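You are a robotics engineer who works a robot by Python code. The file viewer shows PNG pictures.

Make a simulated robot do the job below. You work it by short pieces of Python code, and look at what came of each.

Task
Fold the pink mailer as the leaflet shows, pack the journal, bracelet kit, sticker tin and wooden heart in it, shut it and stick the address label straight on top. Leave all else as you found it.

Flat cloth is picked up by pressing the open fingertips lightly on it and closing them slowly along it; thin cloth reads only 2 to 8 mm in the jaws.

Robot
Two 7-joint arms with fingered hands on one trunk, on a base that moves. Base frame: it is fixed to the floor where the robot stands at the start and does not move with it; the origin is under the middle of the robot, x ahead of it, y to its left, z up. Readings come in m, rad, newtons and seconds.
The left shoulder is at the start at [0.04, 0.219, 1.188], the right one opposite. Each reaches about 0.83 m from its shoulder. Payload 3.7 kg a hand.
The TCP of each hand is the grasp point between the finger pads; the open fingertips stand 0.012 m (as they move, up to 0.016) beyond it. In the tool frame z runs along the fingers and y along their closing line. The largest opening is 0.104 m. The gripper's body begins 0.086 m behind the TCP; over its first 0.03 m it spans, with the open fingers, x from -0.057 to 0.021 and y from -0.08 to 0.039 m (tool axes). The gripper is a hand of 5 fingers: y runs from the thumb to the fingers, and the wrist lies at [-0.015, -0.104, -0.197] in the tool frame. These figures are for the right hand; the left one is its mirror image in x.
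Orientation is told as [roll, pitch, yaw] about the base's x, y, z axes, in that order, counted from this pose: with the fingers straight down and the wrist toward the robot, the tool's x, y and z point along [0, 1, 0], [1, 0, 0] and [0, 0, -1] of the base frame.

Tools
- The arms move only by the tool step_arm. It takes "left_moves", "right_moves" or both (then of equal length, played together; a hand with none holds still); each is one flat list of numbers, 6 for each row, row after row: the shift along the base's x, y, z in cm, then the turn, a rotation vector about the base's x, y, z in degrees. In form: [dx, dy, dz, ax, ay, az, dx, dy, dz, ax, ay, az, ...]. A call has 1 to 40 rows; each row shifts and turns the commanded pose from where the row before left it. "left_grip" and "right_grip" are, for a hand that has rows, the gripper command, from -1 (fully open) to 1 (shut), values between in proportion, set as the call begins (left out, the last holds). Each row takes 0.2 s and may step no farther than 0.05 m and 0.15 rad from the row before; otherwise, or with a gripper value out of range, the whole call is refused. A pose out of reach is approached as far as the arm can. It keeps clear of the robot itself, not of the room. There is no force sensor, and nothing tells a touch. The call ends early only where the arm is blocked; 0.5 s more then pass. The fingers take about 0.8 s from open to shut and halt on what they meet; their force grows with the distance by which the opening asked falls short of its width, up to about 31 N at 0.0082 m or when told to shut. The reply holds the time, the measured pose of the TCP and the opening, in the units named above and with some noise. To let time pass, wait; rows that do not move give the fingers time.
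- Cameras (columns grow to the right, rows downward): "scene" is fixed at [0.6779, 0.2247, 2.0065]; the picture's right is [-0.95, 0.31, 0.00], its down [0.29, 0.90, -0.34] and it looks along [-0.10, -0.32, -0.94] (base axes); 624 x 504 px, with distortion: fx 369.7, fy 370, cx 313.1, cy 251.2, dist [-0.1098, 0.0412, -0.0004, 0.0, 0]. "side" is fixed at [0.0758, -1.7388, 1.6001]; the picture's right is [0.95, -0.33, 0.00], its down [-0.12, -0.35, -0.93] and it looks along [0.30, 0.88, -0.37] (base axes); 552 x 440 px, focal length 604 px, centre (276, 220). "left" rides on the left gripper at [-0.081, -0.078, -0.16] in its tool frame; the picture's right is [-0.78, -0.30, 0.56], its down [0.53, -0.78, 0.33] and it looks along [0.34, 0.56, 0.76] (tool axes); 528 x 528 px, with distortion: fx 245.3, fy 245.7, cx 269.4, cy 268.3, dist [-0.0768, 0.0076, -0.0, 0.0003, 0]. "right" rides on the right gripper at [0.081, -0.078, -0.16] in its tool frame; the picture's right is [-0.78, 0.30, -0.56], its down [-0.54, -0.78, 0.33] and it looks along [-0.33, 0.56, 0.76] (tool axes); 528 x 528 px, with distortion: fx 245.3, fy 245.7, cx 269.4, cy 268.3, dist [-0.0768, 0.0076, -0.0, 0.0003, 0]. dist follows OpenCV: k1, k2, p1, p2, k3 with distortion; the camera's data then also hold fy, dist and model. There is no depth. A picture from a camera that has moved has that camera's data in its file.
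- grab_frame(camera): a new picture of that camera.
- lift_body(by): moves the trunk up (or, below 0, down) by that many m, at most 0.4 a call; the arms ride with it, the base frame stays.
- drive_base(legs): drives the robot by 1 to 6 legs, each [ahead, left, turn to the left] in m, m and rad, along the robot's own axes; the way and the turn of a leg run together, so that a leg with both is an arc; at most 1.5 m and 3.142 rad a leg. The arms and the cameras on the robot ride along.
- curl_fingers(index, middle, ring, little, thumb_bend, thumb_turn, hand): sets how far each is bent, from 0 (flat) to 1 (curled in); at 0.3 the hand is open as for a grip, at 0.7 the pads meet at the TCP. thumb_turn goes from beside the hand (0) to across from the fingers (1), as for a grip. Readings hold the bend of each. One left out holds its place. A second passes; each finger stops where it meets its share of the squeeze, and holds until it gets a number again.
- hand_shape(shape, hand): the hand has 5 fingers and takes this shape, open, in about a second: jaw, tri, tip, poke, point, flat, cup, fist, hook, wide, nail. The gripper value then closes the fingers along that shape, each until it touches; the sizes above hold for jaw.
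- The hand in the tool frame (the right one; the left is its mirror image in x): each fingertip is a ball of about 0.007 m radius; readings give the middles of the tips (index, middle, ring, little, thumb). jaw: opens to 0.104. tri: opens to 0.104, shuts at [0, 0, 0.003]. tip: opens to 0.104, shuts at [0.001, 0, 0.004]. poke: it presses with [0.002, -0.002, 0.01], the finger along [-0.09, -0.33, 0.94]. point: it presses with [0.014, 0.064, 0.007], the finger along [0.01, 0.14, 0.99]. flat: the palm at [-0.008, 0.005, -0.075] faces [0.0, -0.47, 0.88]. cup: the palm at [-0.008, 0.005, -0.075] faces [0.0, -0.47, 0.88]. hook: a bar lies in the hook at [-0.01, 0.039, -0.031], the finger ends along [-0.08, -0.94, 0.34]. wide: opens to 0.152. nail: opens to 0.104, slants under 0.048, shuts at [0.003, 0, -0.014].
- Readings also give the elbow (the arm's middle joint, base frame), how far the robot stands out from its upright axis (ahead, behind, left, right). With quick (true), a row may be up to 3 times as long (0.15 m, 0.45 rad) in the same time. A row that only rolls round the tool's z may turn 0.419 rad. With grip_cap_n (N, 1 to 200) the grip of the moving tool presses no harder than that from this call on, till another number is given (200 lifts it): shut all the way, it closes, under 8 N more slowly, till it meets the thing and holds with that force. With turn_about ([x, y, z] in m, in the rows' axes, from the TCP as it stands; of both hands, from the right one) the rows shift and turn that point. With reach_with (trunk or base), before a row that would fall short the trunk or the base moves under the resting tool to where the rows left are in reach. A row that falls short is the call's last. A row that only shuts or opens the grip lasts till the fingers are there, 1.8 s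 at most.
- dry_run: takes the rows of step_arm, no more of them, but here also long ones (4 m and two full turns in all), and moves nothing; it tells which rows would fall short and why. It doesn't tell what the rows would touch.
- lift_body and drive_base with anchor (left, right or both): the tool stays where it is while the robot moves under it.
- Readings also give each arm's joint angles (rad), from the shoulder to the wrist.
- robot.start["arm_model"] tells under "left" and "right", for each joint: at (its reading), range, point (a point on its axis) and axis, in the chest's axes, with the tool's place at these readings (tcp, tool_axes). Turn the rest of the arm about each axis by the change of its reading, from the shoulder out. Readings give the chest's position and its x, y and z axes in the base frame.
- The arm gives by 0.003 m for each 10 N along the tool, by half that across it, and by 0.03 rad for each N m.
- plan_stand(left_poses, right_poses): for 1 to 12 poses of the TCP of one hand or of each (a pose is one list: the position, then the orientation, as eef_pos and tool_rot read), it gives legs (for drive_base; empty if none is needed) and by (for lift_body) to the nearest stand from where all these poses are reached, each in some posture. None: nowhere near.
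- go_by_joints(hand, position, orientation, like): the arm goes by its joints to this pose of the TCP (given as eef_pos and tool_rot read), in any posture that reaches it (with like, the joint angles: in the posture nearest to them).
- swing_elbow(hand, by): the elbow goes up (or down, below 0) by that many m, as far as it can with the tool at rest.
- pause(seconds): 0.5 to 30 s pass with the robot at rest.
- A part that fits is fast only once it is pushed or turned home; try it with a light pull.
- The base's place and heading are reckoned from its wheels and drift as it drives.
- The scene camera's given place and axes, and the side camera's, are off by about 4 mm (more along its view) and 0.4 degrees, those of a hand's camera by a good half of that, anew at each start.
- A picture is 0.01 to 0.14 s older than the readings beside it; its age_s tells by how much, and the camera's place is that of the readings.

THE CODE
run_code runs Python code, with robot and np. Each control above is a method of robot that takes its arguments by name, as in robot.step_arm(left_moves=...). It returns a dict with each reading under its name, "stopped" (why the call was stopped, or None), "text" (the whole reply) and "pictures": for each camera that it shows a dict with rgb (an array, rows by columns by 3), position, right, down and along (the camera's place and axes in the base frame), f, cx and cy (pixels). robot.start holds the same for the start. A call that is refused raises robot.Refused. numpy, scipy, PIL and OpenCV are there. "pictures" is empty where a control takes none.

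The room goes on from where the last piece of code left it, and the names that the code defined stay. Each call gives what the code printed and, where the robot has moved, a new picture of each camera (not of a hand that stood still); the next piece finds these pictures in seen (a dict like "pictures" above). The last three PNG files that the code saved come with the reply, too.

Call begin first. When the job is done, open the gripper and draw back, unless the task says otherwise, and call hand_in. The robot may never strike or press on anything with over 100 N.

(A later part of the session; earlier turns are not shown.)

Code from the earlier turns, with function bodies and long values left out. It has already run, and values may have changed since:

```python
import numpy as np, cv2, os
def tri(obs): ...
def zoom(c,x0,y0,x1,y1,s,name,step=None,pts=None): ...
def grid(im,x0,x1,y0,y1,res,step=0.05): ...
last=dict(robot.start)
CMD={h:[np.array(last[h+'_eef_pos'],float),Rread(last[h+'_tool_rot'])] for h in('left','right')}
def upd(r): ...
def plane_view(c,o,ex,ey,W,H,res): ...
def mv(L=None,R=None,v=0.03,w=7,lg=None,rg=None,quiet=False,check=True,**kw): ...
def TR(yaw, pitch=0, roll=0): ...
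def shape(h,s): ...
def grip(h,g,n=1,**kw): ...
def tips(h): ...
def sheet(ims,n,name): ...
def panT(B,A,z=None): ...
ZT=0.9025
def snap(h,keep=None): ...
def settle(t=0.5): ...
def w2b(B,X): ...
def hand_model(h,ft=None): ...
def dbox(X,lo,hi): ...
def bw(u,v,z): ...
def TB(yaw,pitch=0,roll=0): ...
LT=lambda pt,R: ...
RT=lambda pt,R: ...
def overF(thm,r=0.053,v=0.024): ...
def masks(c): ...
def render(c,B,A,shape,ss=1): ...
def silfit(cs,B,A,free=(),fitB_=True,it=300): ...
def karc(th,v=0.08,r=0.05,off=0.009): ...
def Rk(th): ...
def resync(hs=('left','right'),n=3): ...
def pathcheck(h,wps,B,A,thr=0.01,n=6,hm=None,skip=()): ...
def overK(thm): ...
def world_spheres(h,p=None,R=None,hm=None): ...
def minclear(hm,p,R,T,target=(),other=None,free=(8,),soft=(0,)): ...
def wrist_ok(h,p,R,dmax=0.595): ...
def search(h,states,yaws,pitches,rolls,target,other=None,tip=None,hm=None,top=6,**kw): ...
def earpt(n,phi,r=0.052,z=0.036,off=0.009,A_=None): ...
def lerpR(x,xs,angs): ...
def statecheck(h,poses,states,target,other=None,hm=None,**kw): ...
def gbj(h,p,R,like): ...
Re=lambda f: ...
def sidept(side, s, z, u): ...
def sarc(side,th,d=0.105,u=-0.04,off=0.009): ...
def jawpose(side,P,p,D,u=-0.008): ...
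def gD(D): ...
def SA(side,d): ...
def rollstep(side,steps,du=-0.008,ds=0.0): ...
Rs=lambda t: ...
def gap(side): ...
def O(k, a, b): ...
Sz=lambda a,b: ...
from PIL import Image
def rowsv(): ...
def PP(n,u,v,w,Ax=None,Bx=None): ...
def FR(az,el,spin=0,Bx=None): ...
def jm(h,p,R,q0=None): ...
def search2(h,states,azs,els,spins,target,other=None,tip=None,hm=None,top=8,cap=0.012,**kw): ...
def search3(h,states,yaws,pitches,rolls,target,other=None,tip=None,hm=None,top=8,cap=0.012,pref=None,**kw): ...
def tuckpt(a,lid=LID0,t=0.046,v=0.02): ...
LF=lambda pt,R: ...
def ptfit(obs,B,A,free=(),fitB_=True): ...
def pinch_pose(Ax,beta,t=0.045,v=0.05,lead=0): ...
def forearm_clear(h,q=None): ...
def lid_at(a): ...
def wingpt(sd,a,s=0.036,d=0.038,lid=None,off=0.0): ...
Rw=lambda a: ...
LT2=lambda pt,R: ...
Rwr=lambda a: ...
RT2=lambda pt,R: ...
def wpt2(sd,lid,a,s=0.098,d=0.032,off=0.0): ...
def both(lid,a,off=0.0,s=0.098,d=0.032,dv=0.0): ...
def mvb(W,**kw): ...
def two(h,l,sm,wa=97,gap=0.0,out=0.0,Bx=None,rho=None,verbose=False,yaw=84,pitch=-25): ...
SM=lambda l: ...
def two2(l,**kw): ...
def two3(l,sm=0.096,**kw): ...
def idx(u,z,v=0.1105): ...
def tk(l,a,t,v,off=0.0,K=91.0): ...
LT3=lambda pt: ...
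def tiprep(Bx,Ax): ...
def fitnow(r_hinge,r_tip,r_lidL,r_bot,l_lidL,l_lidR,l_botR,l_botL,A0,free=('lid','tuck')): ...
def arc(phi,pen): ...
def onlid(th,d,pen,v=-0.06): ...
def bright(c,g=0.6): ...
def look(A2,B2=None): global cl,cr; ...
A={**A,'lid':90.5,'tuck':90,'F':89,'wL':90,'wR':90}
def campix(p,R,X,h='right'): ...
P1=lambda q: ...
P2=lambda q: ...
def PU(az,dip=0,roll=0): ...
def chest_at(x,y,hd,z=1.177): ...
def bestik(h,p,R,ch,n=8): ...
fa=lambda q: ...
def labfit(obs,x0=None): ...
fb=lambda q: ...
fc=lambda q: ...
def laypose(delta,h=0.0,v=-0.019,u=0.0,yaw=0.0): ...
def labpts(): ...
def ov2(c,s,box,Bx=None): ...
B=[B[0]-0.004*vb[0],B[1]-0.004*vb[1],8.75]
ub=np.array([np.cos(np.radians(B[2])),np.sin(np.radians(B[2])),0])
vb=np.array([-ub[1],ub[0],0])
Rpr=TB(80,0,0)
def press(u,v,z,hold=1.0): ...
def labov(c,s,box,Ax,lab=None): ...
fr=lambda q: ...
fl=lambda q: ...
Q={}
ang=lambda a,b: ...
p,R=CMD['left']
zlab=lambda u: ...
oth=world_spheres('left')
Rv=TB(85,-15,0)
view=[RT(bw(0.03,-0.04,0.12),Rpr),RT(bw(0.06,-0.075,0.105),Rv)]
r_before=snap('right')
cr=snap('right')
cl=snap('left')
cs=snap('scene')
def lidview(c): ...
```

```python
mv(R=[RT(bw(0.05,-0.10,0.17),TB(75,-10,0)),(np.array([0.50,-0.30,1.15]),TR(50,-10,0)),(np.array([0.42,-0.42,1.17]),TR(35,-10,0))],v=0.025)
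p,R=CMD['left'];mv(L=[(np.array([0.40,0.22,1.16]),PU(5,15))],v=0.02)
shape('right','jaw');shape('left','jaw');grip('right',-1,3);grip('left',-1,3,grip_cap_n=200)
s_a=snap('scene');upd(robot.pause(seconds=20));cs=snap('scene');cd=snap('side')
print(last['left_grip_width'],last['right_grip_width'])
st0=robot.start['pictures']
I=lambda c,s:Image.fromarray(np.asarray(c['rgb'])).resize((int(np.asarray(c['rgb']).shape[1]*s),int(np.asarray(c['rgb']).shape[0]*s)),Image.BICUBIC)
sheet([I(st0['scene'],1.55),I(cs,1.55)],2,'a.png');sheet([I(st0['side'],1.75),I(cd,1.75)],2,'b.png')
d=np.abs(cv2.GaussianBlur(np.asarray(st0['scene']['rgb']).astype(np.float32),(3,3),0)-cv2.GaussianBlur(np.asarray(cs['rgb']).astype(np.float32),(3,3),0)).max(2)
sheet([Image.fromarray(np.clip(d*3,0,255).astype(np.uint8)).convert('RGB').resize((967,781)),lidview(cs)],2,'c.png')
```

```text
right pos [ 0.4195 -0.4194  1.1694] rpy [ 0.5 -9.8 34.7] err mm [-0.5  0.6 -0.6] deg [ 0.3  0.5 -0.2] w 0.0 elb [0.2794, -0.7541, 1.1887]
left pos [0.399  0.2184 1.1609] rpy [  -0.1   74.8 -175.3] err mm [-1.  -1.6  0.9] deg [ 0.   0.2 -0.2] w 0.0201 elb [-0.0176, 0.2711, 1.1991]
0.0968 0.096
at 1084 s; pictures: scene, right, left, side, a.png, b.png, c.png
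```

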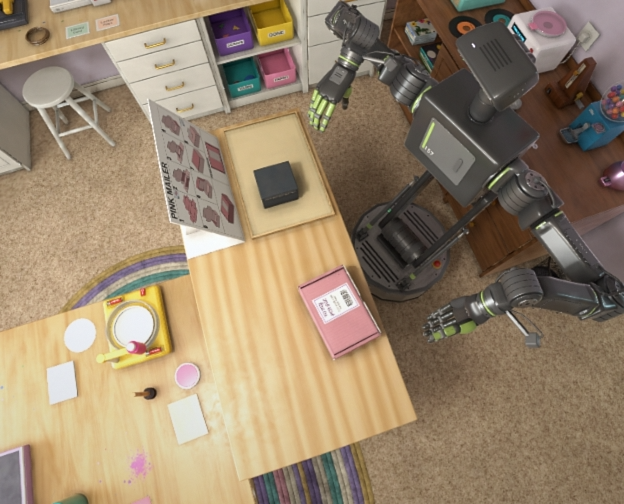

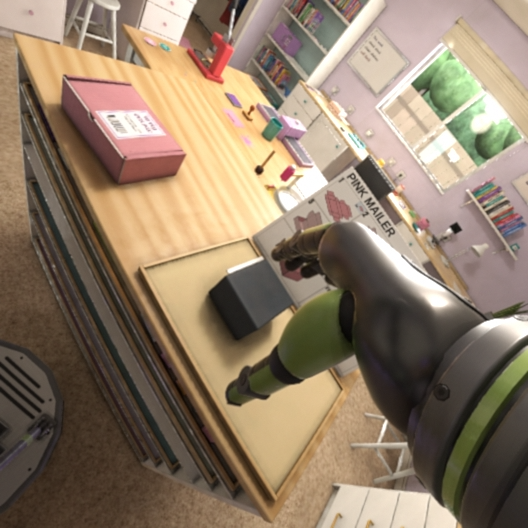

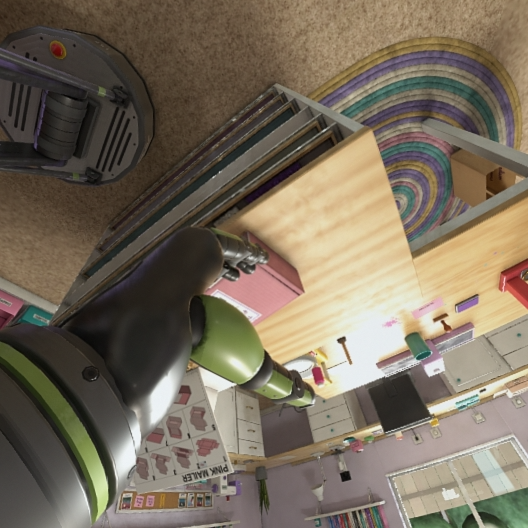

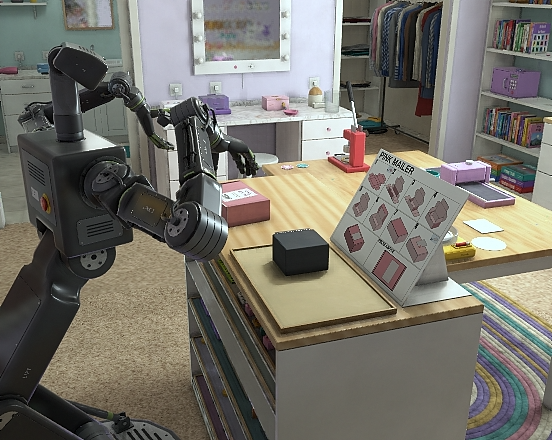

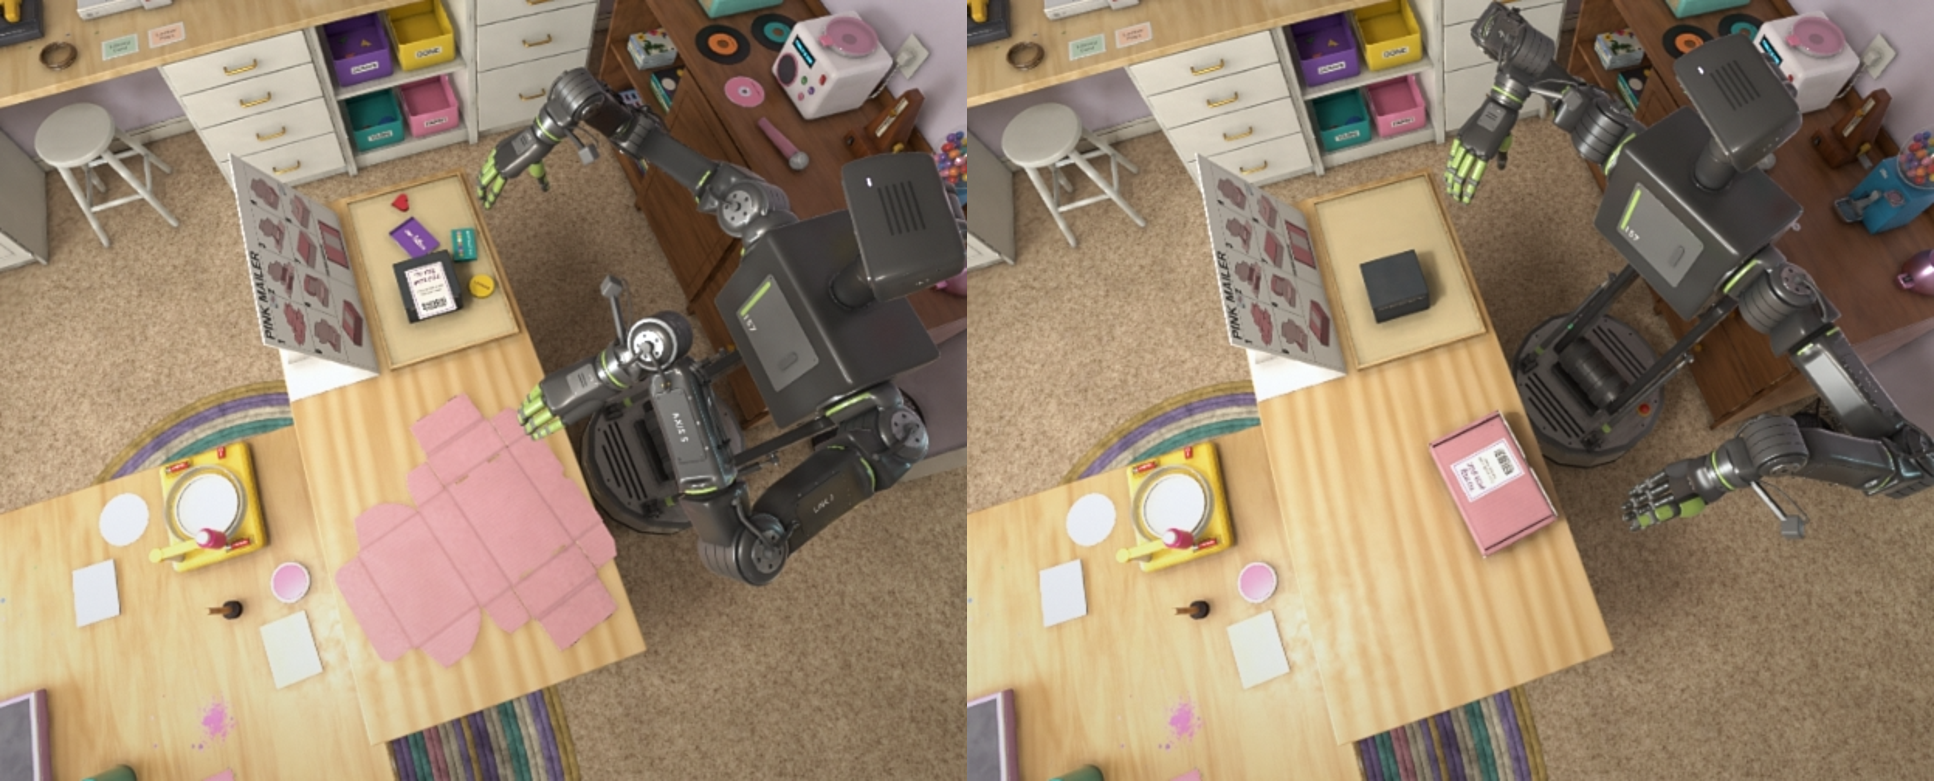

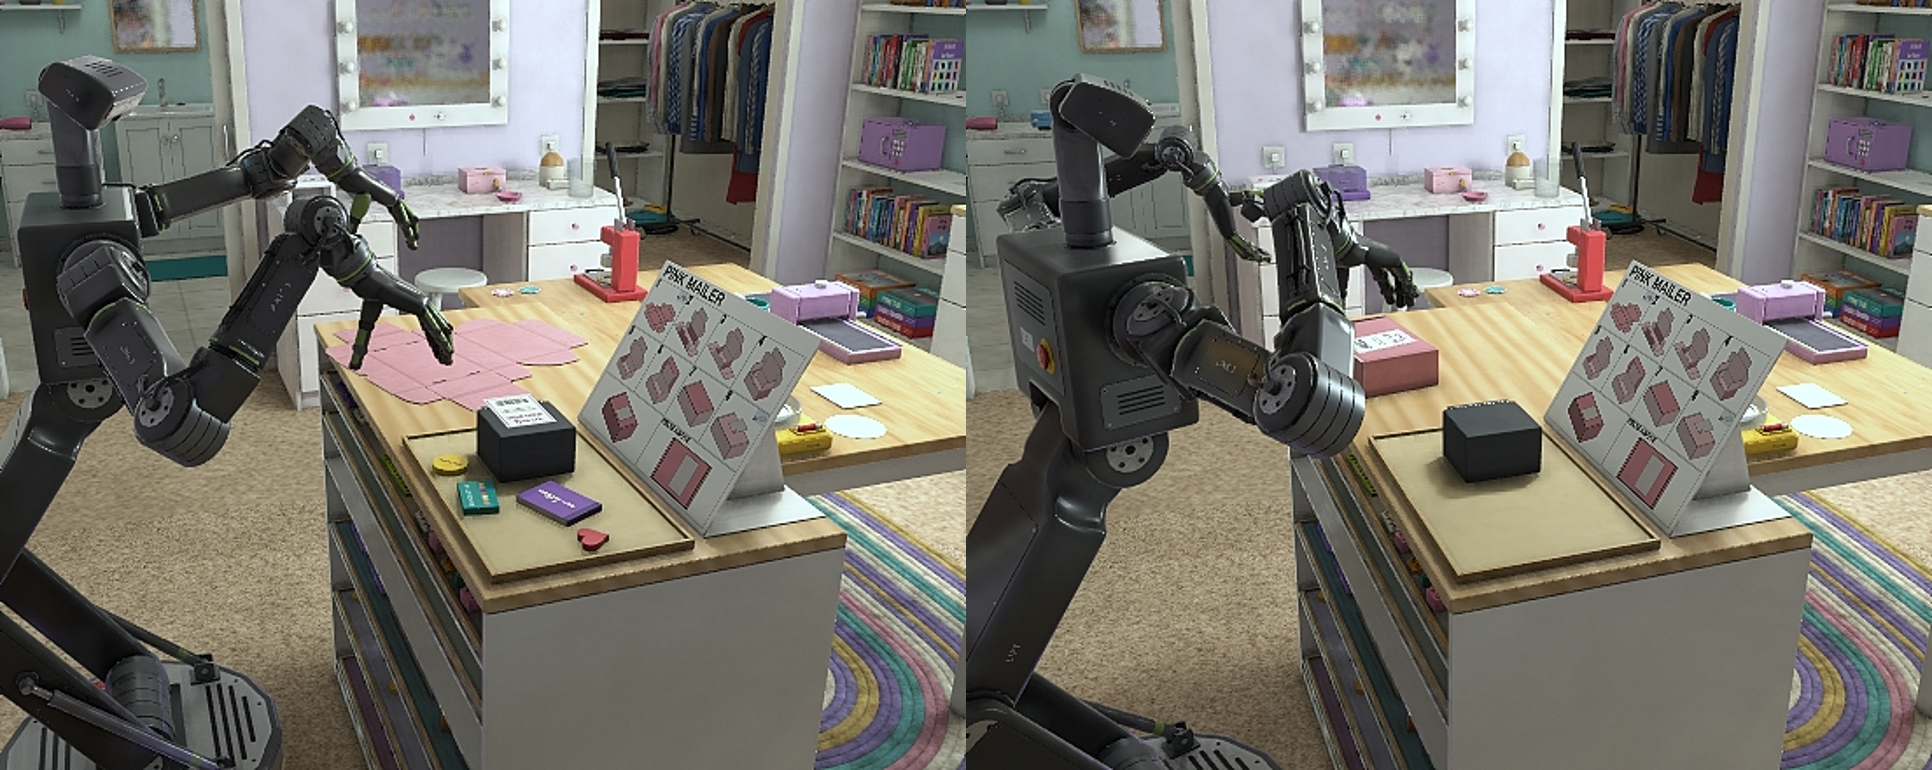

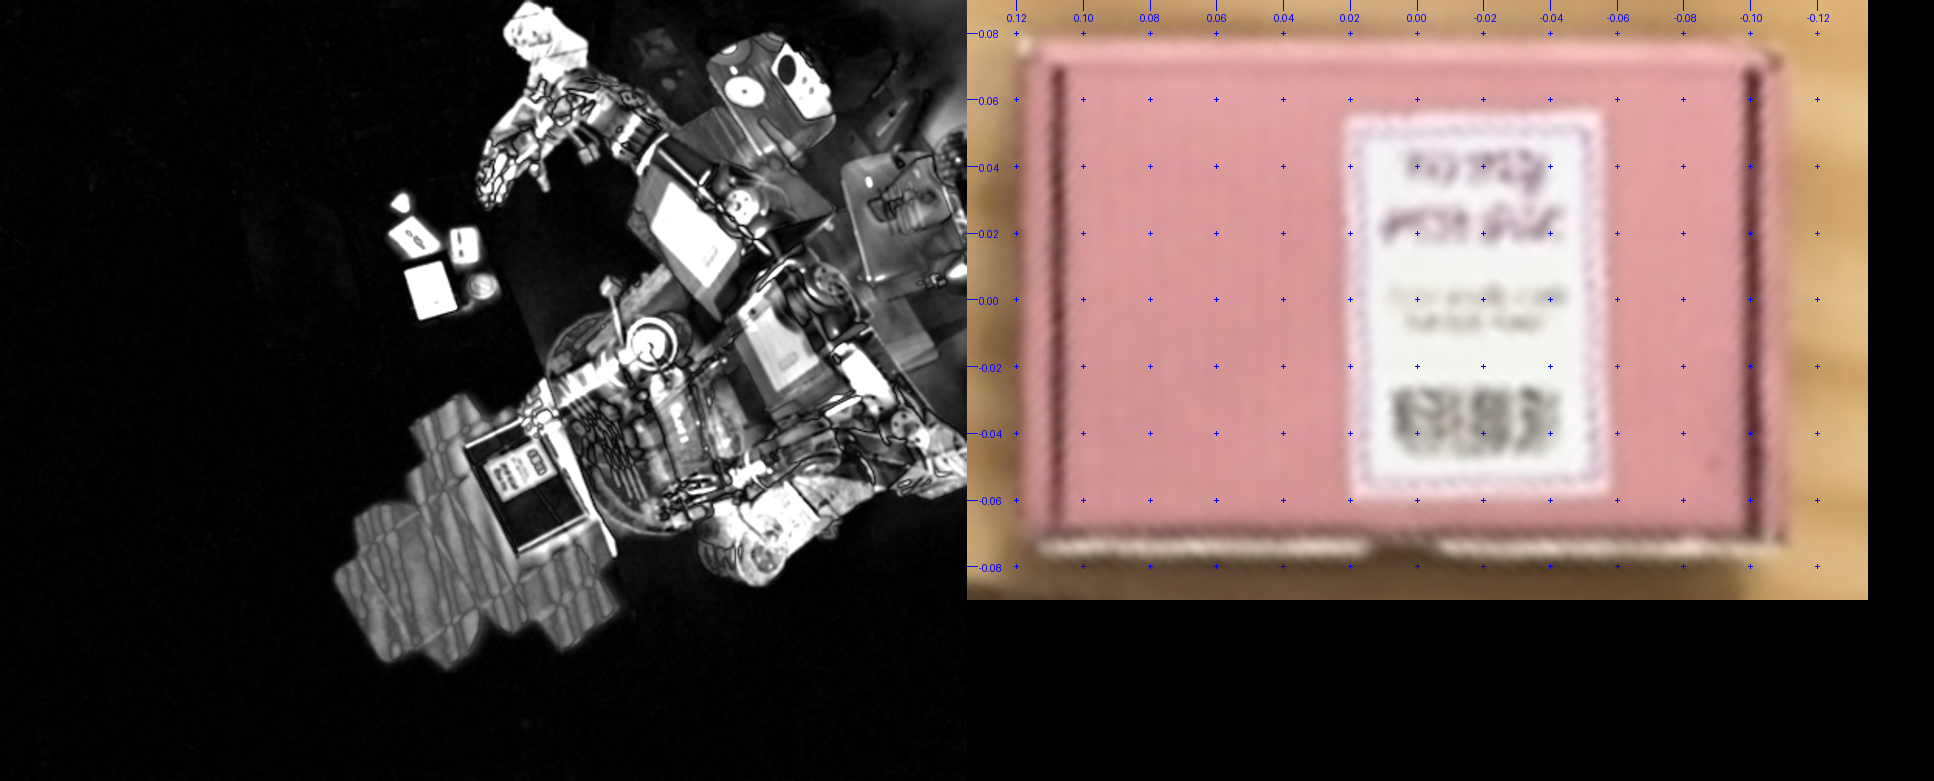

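Request:
hand_in()

```text
Handed in.
```

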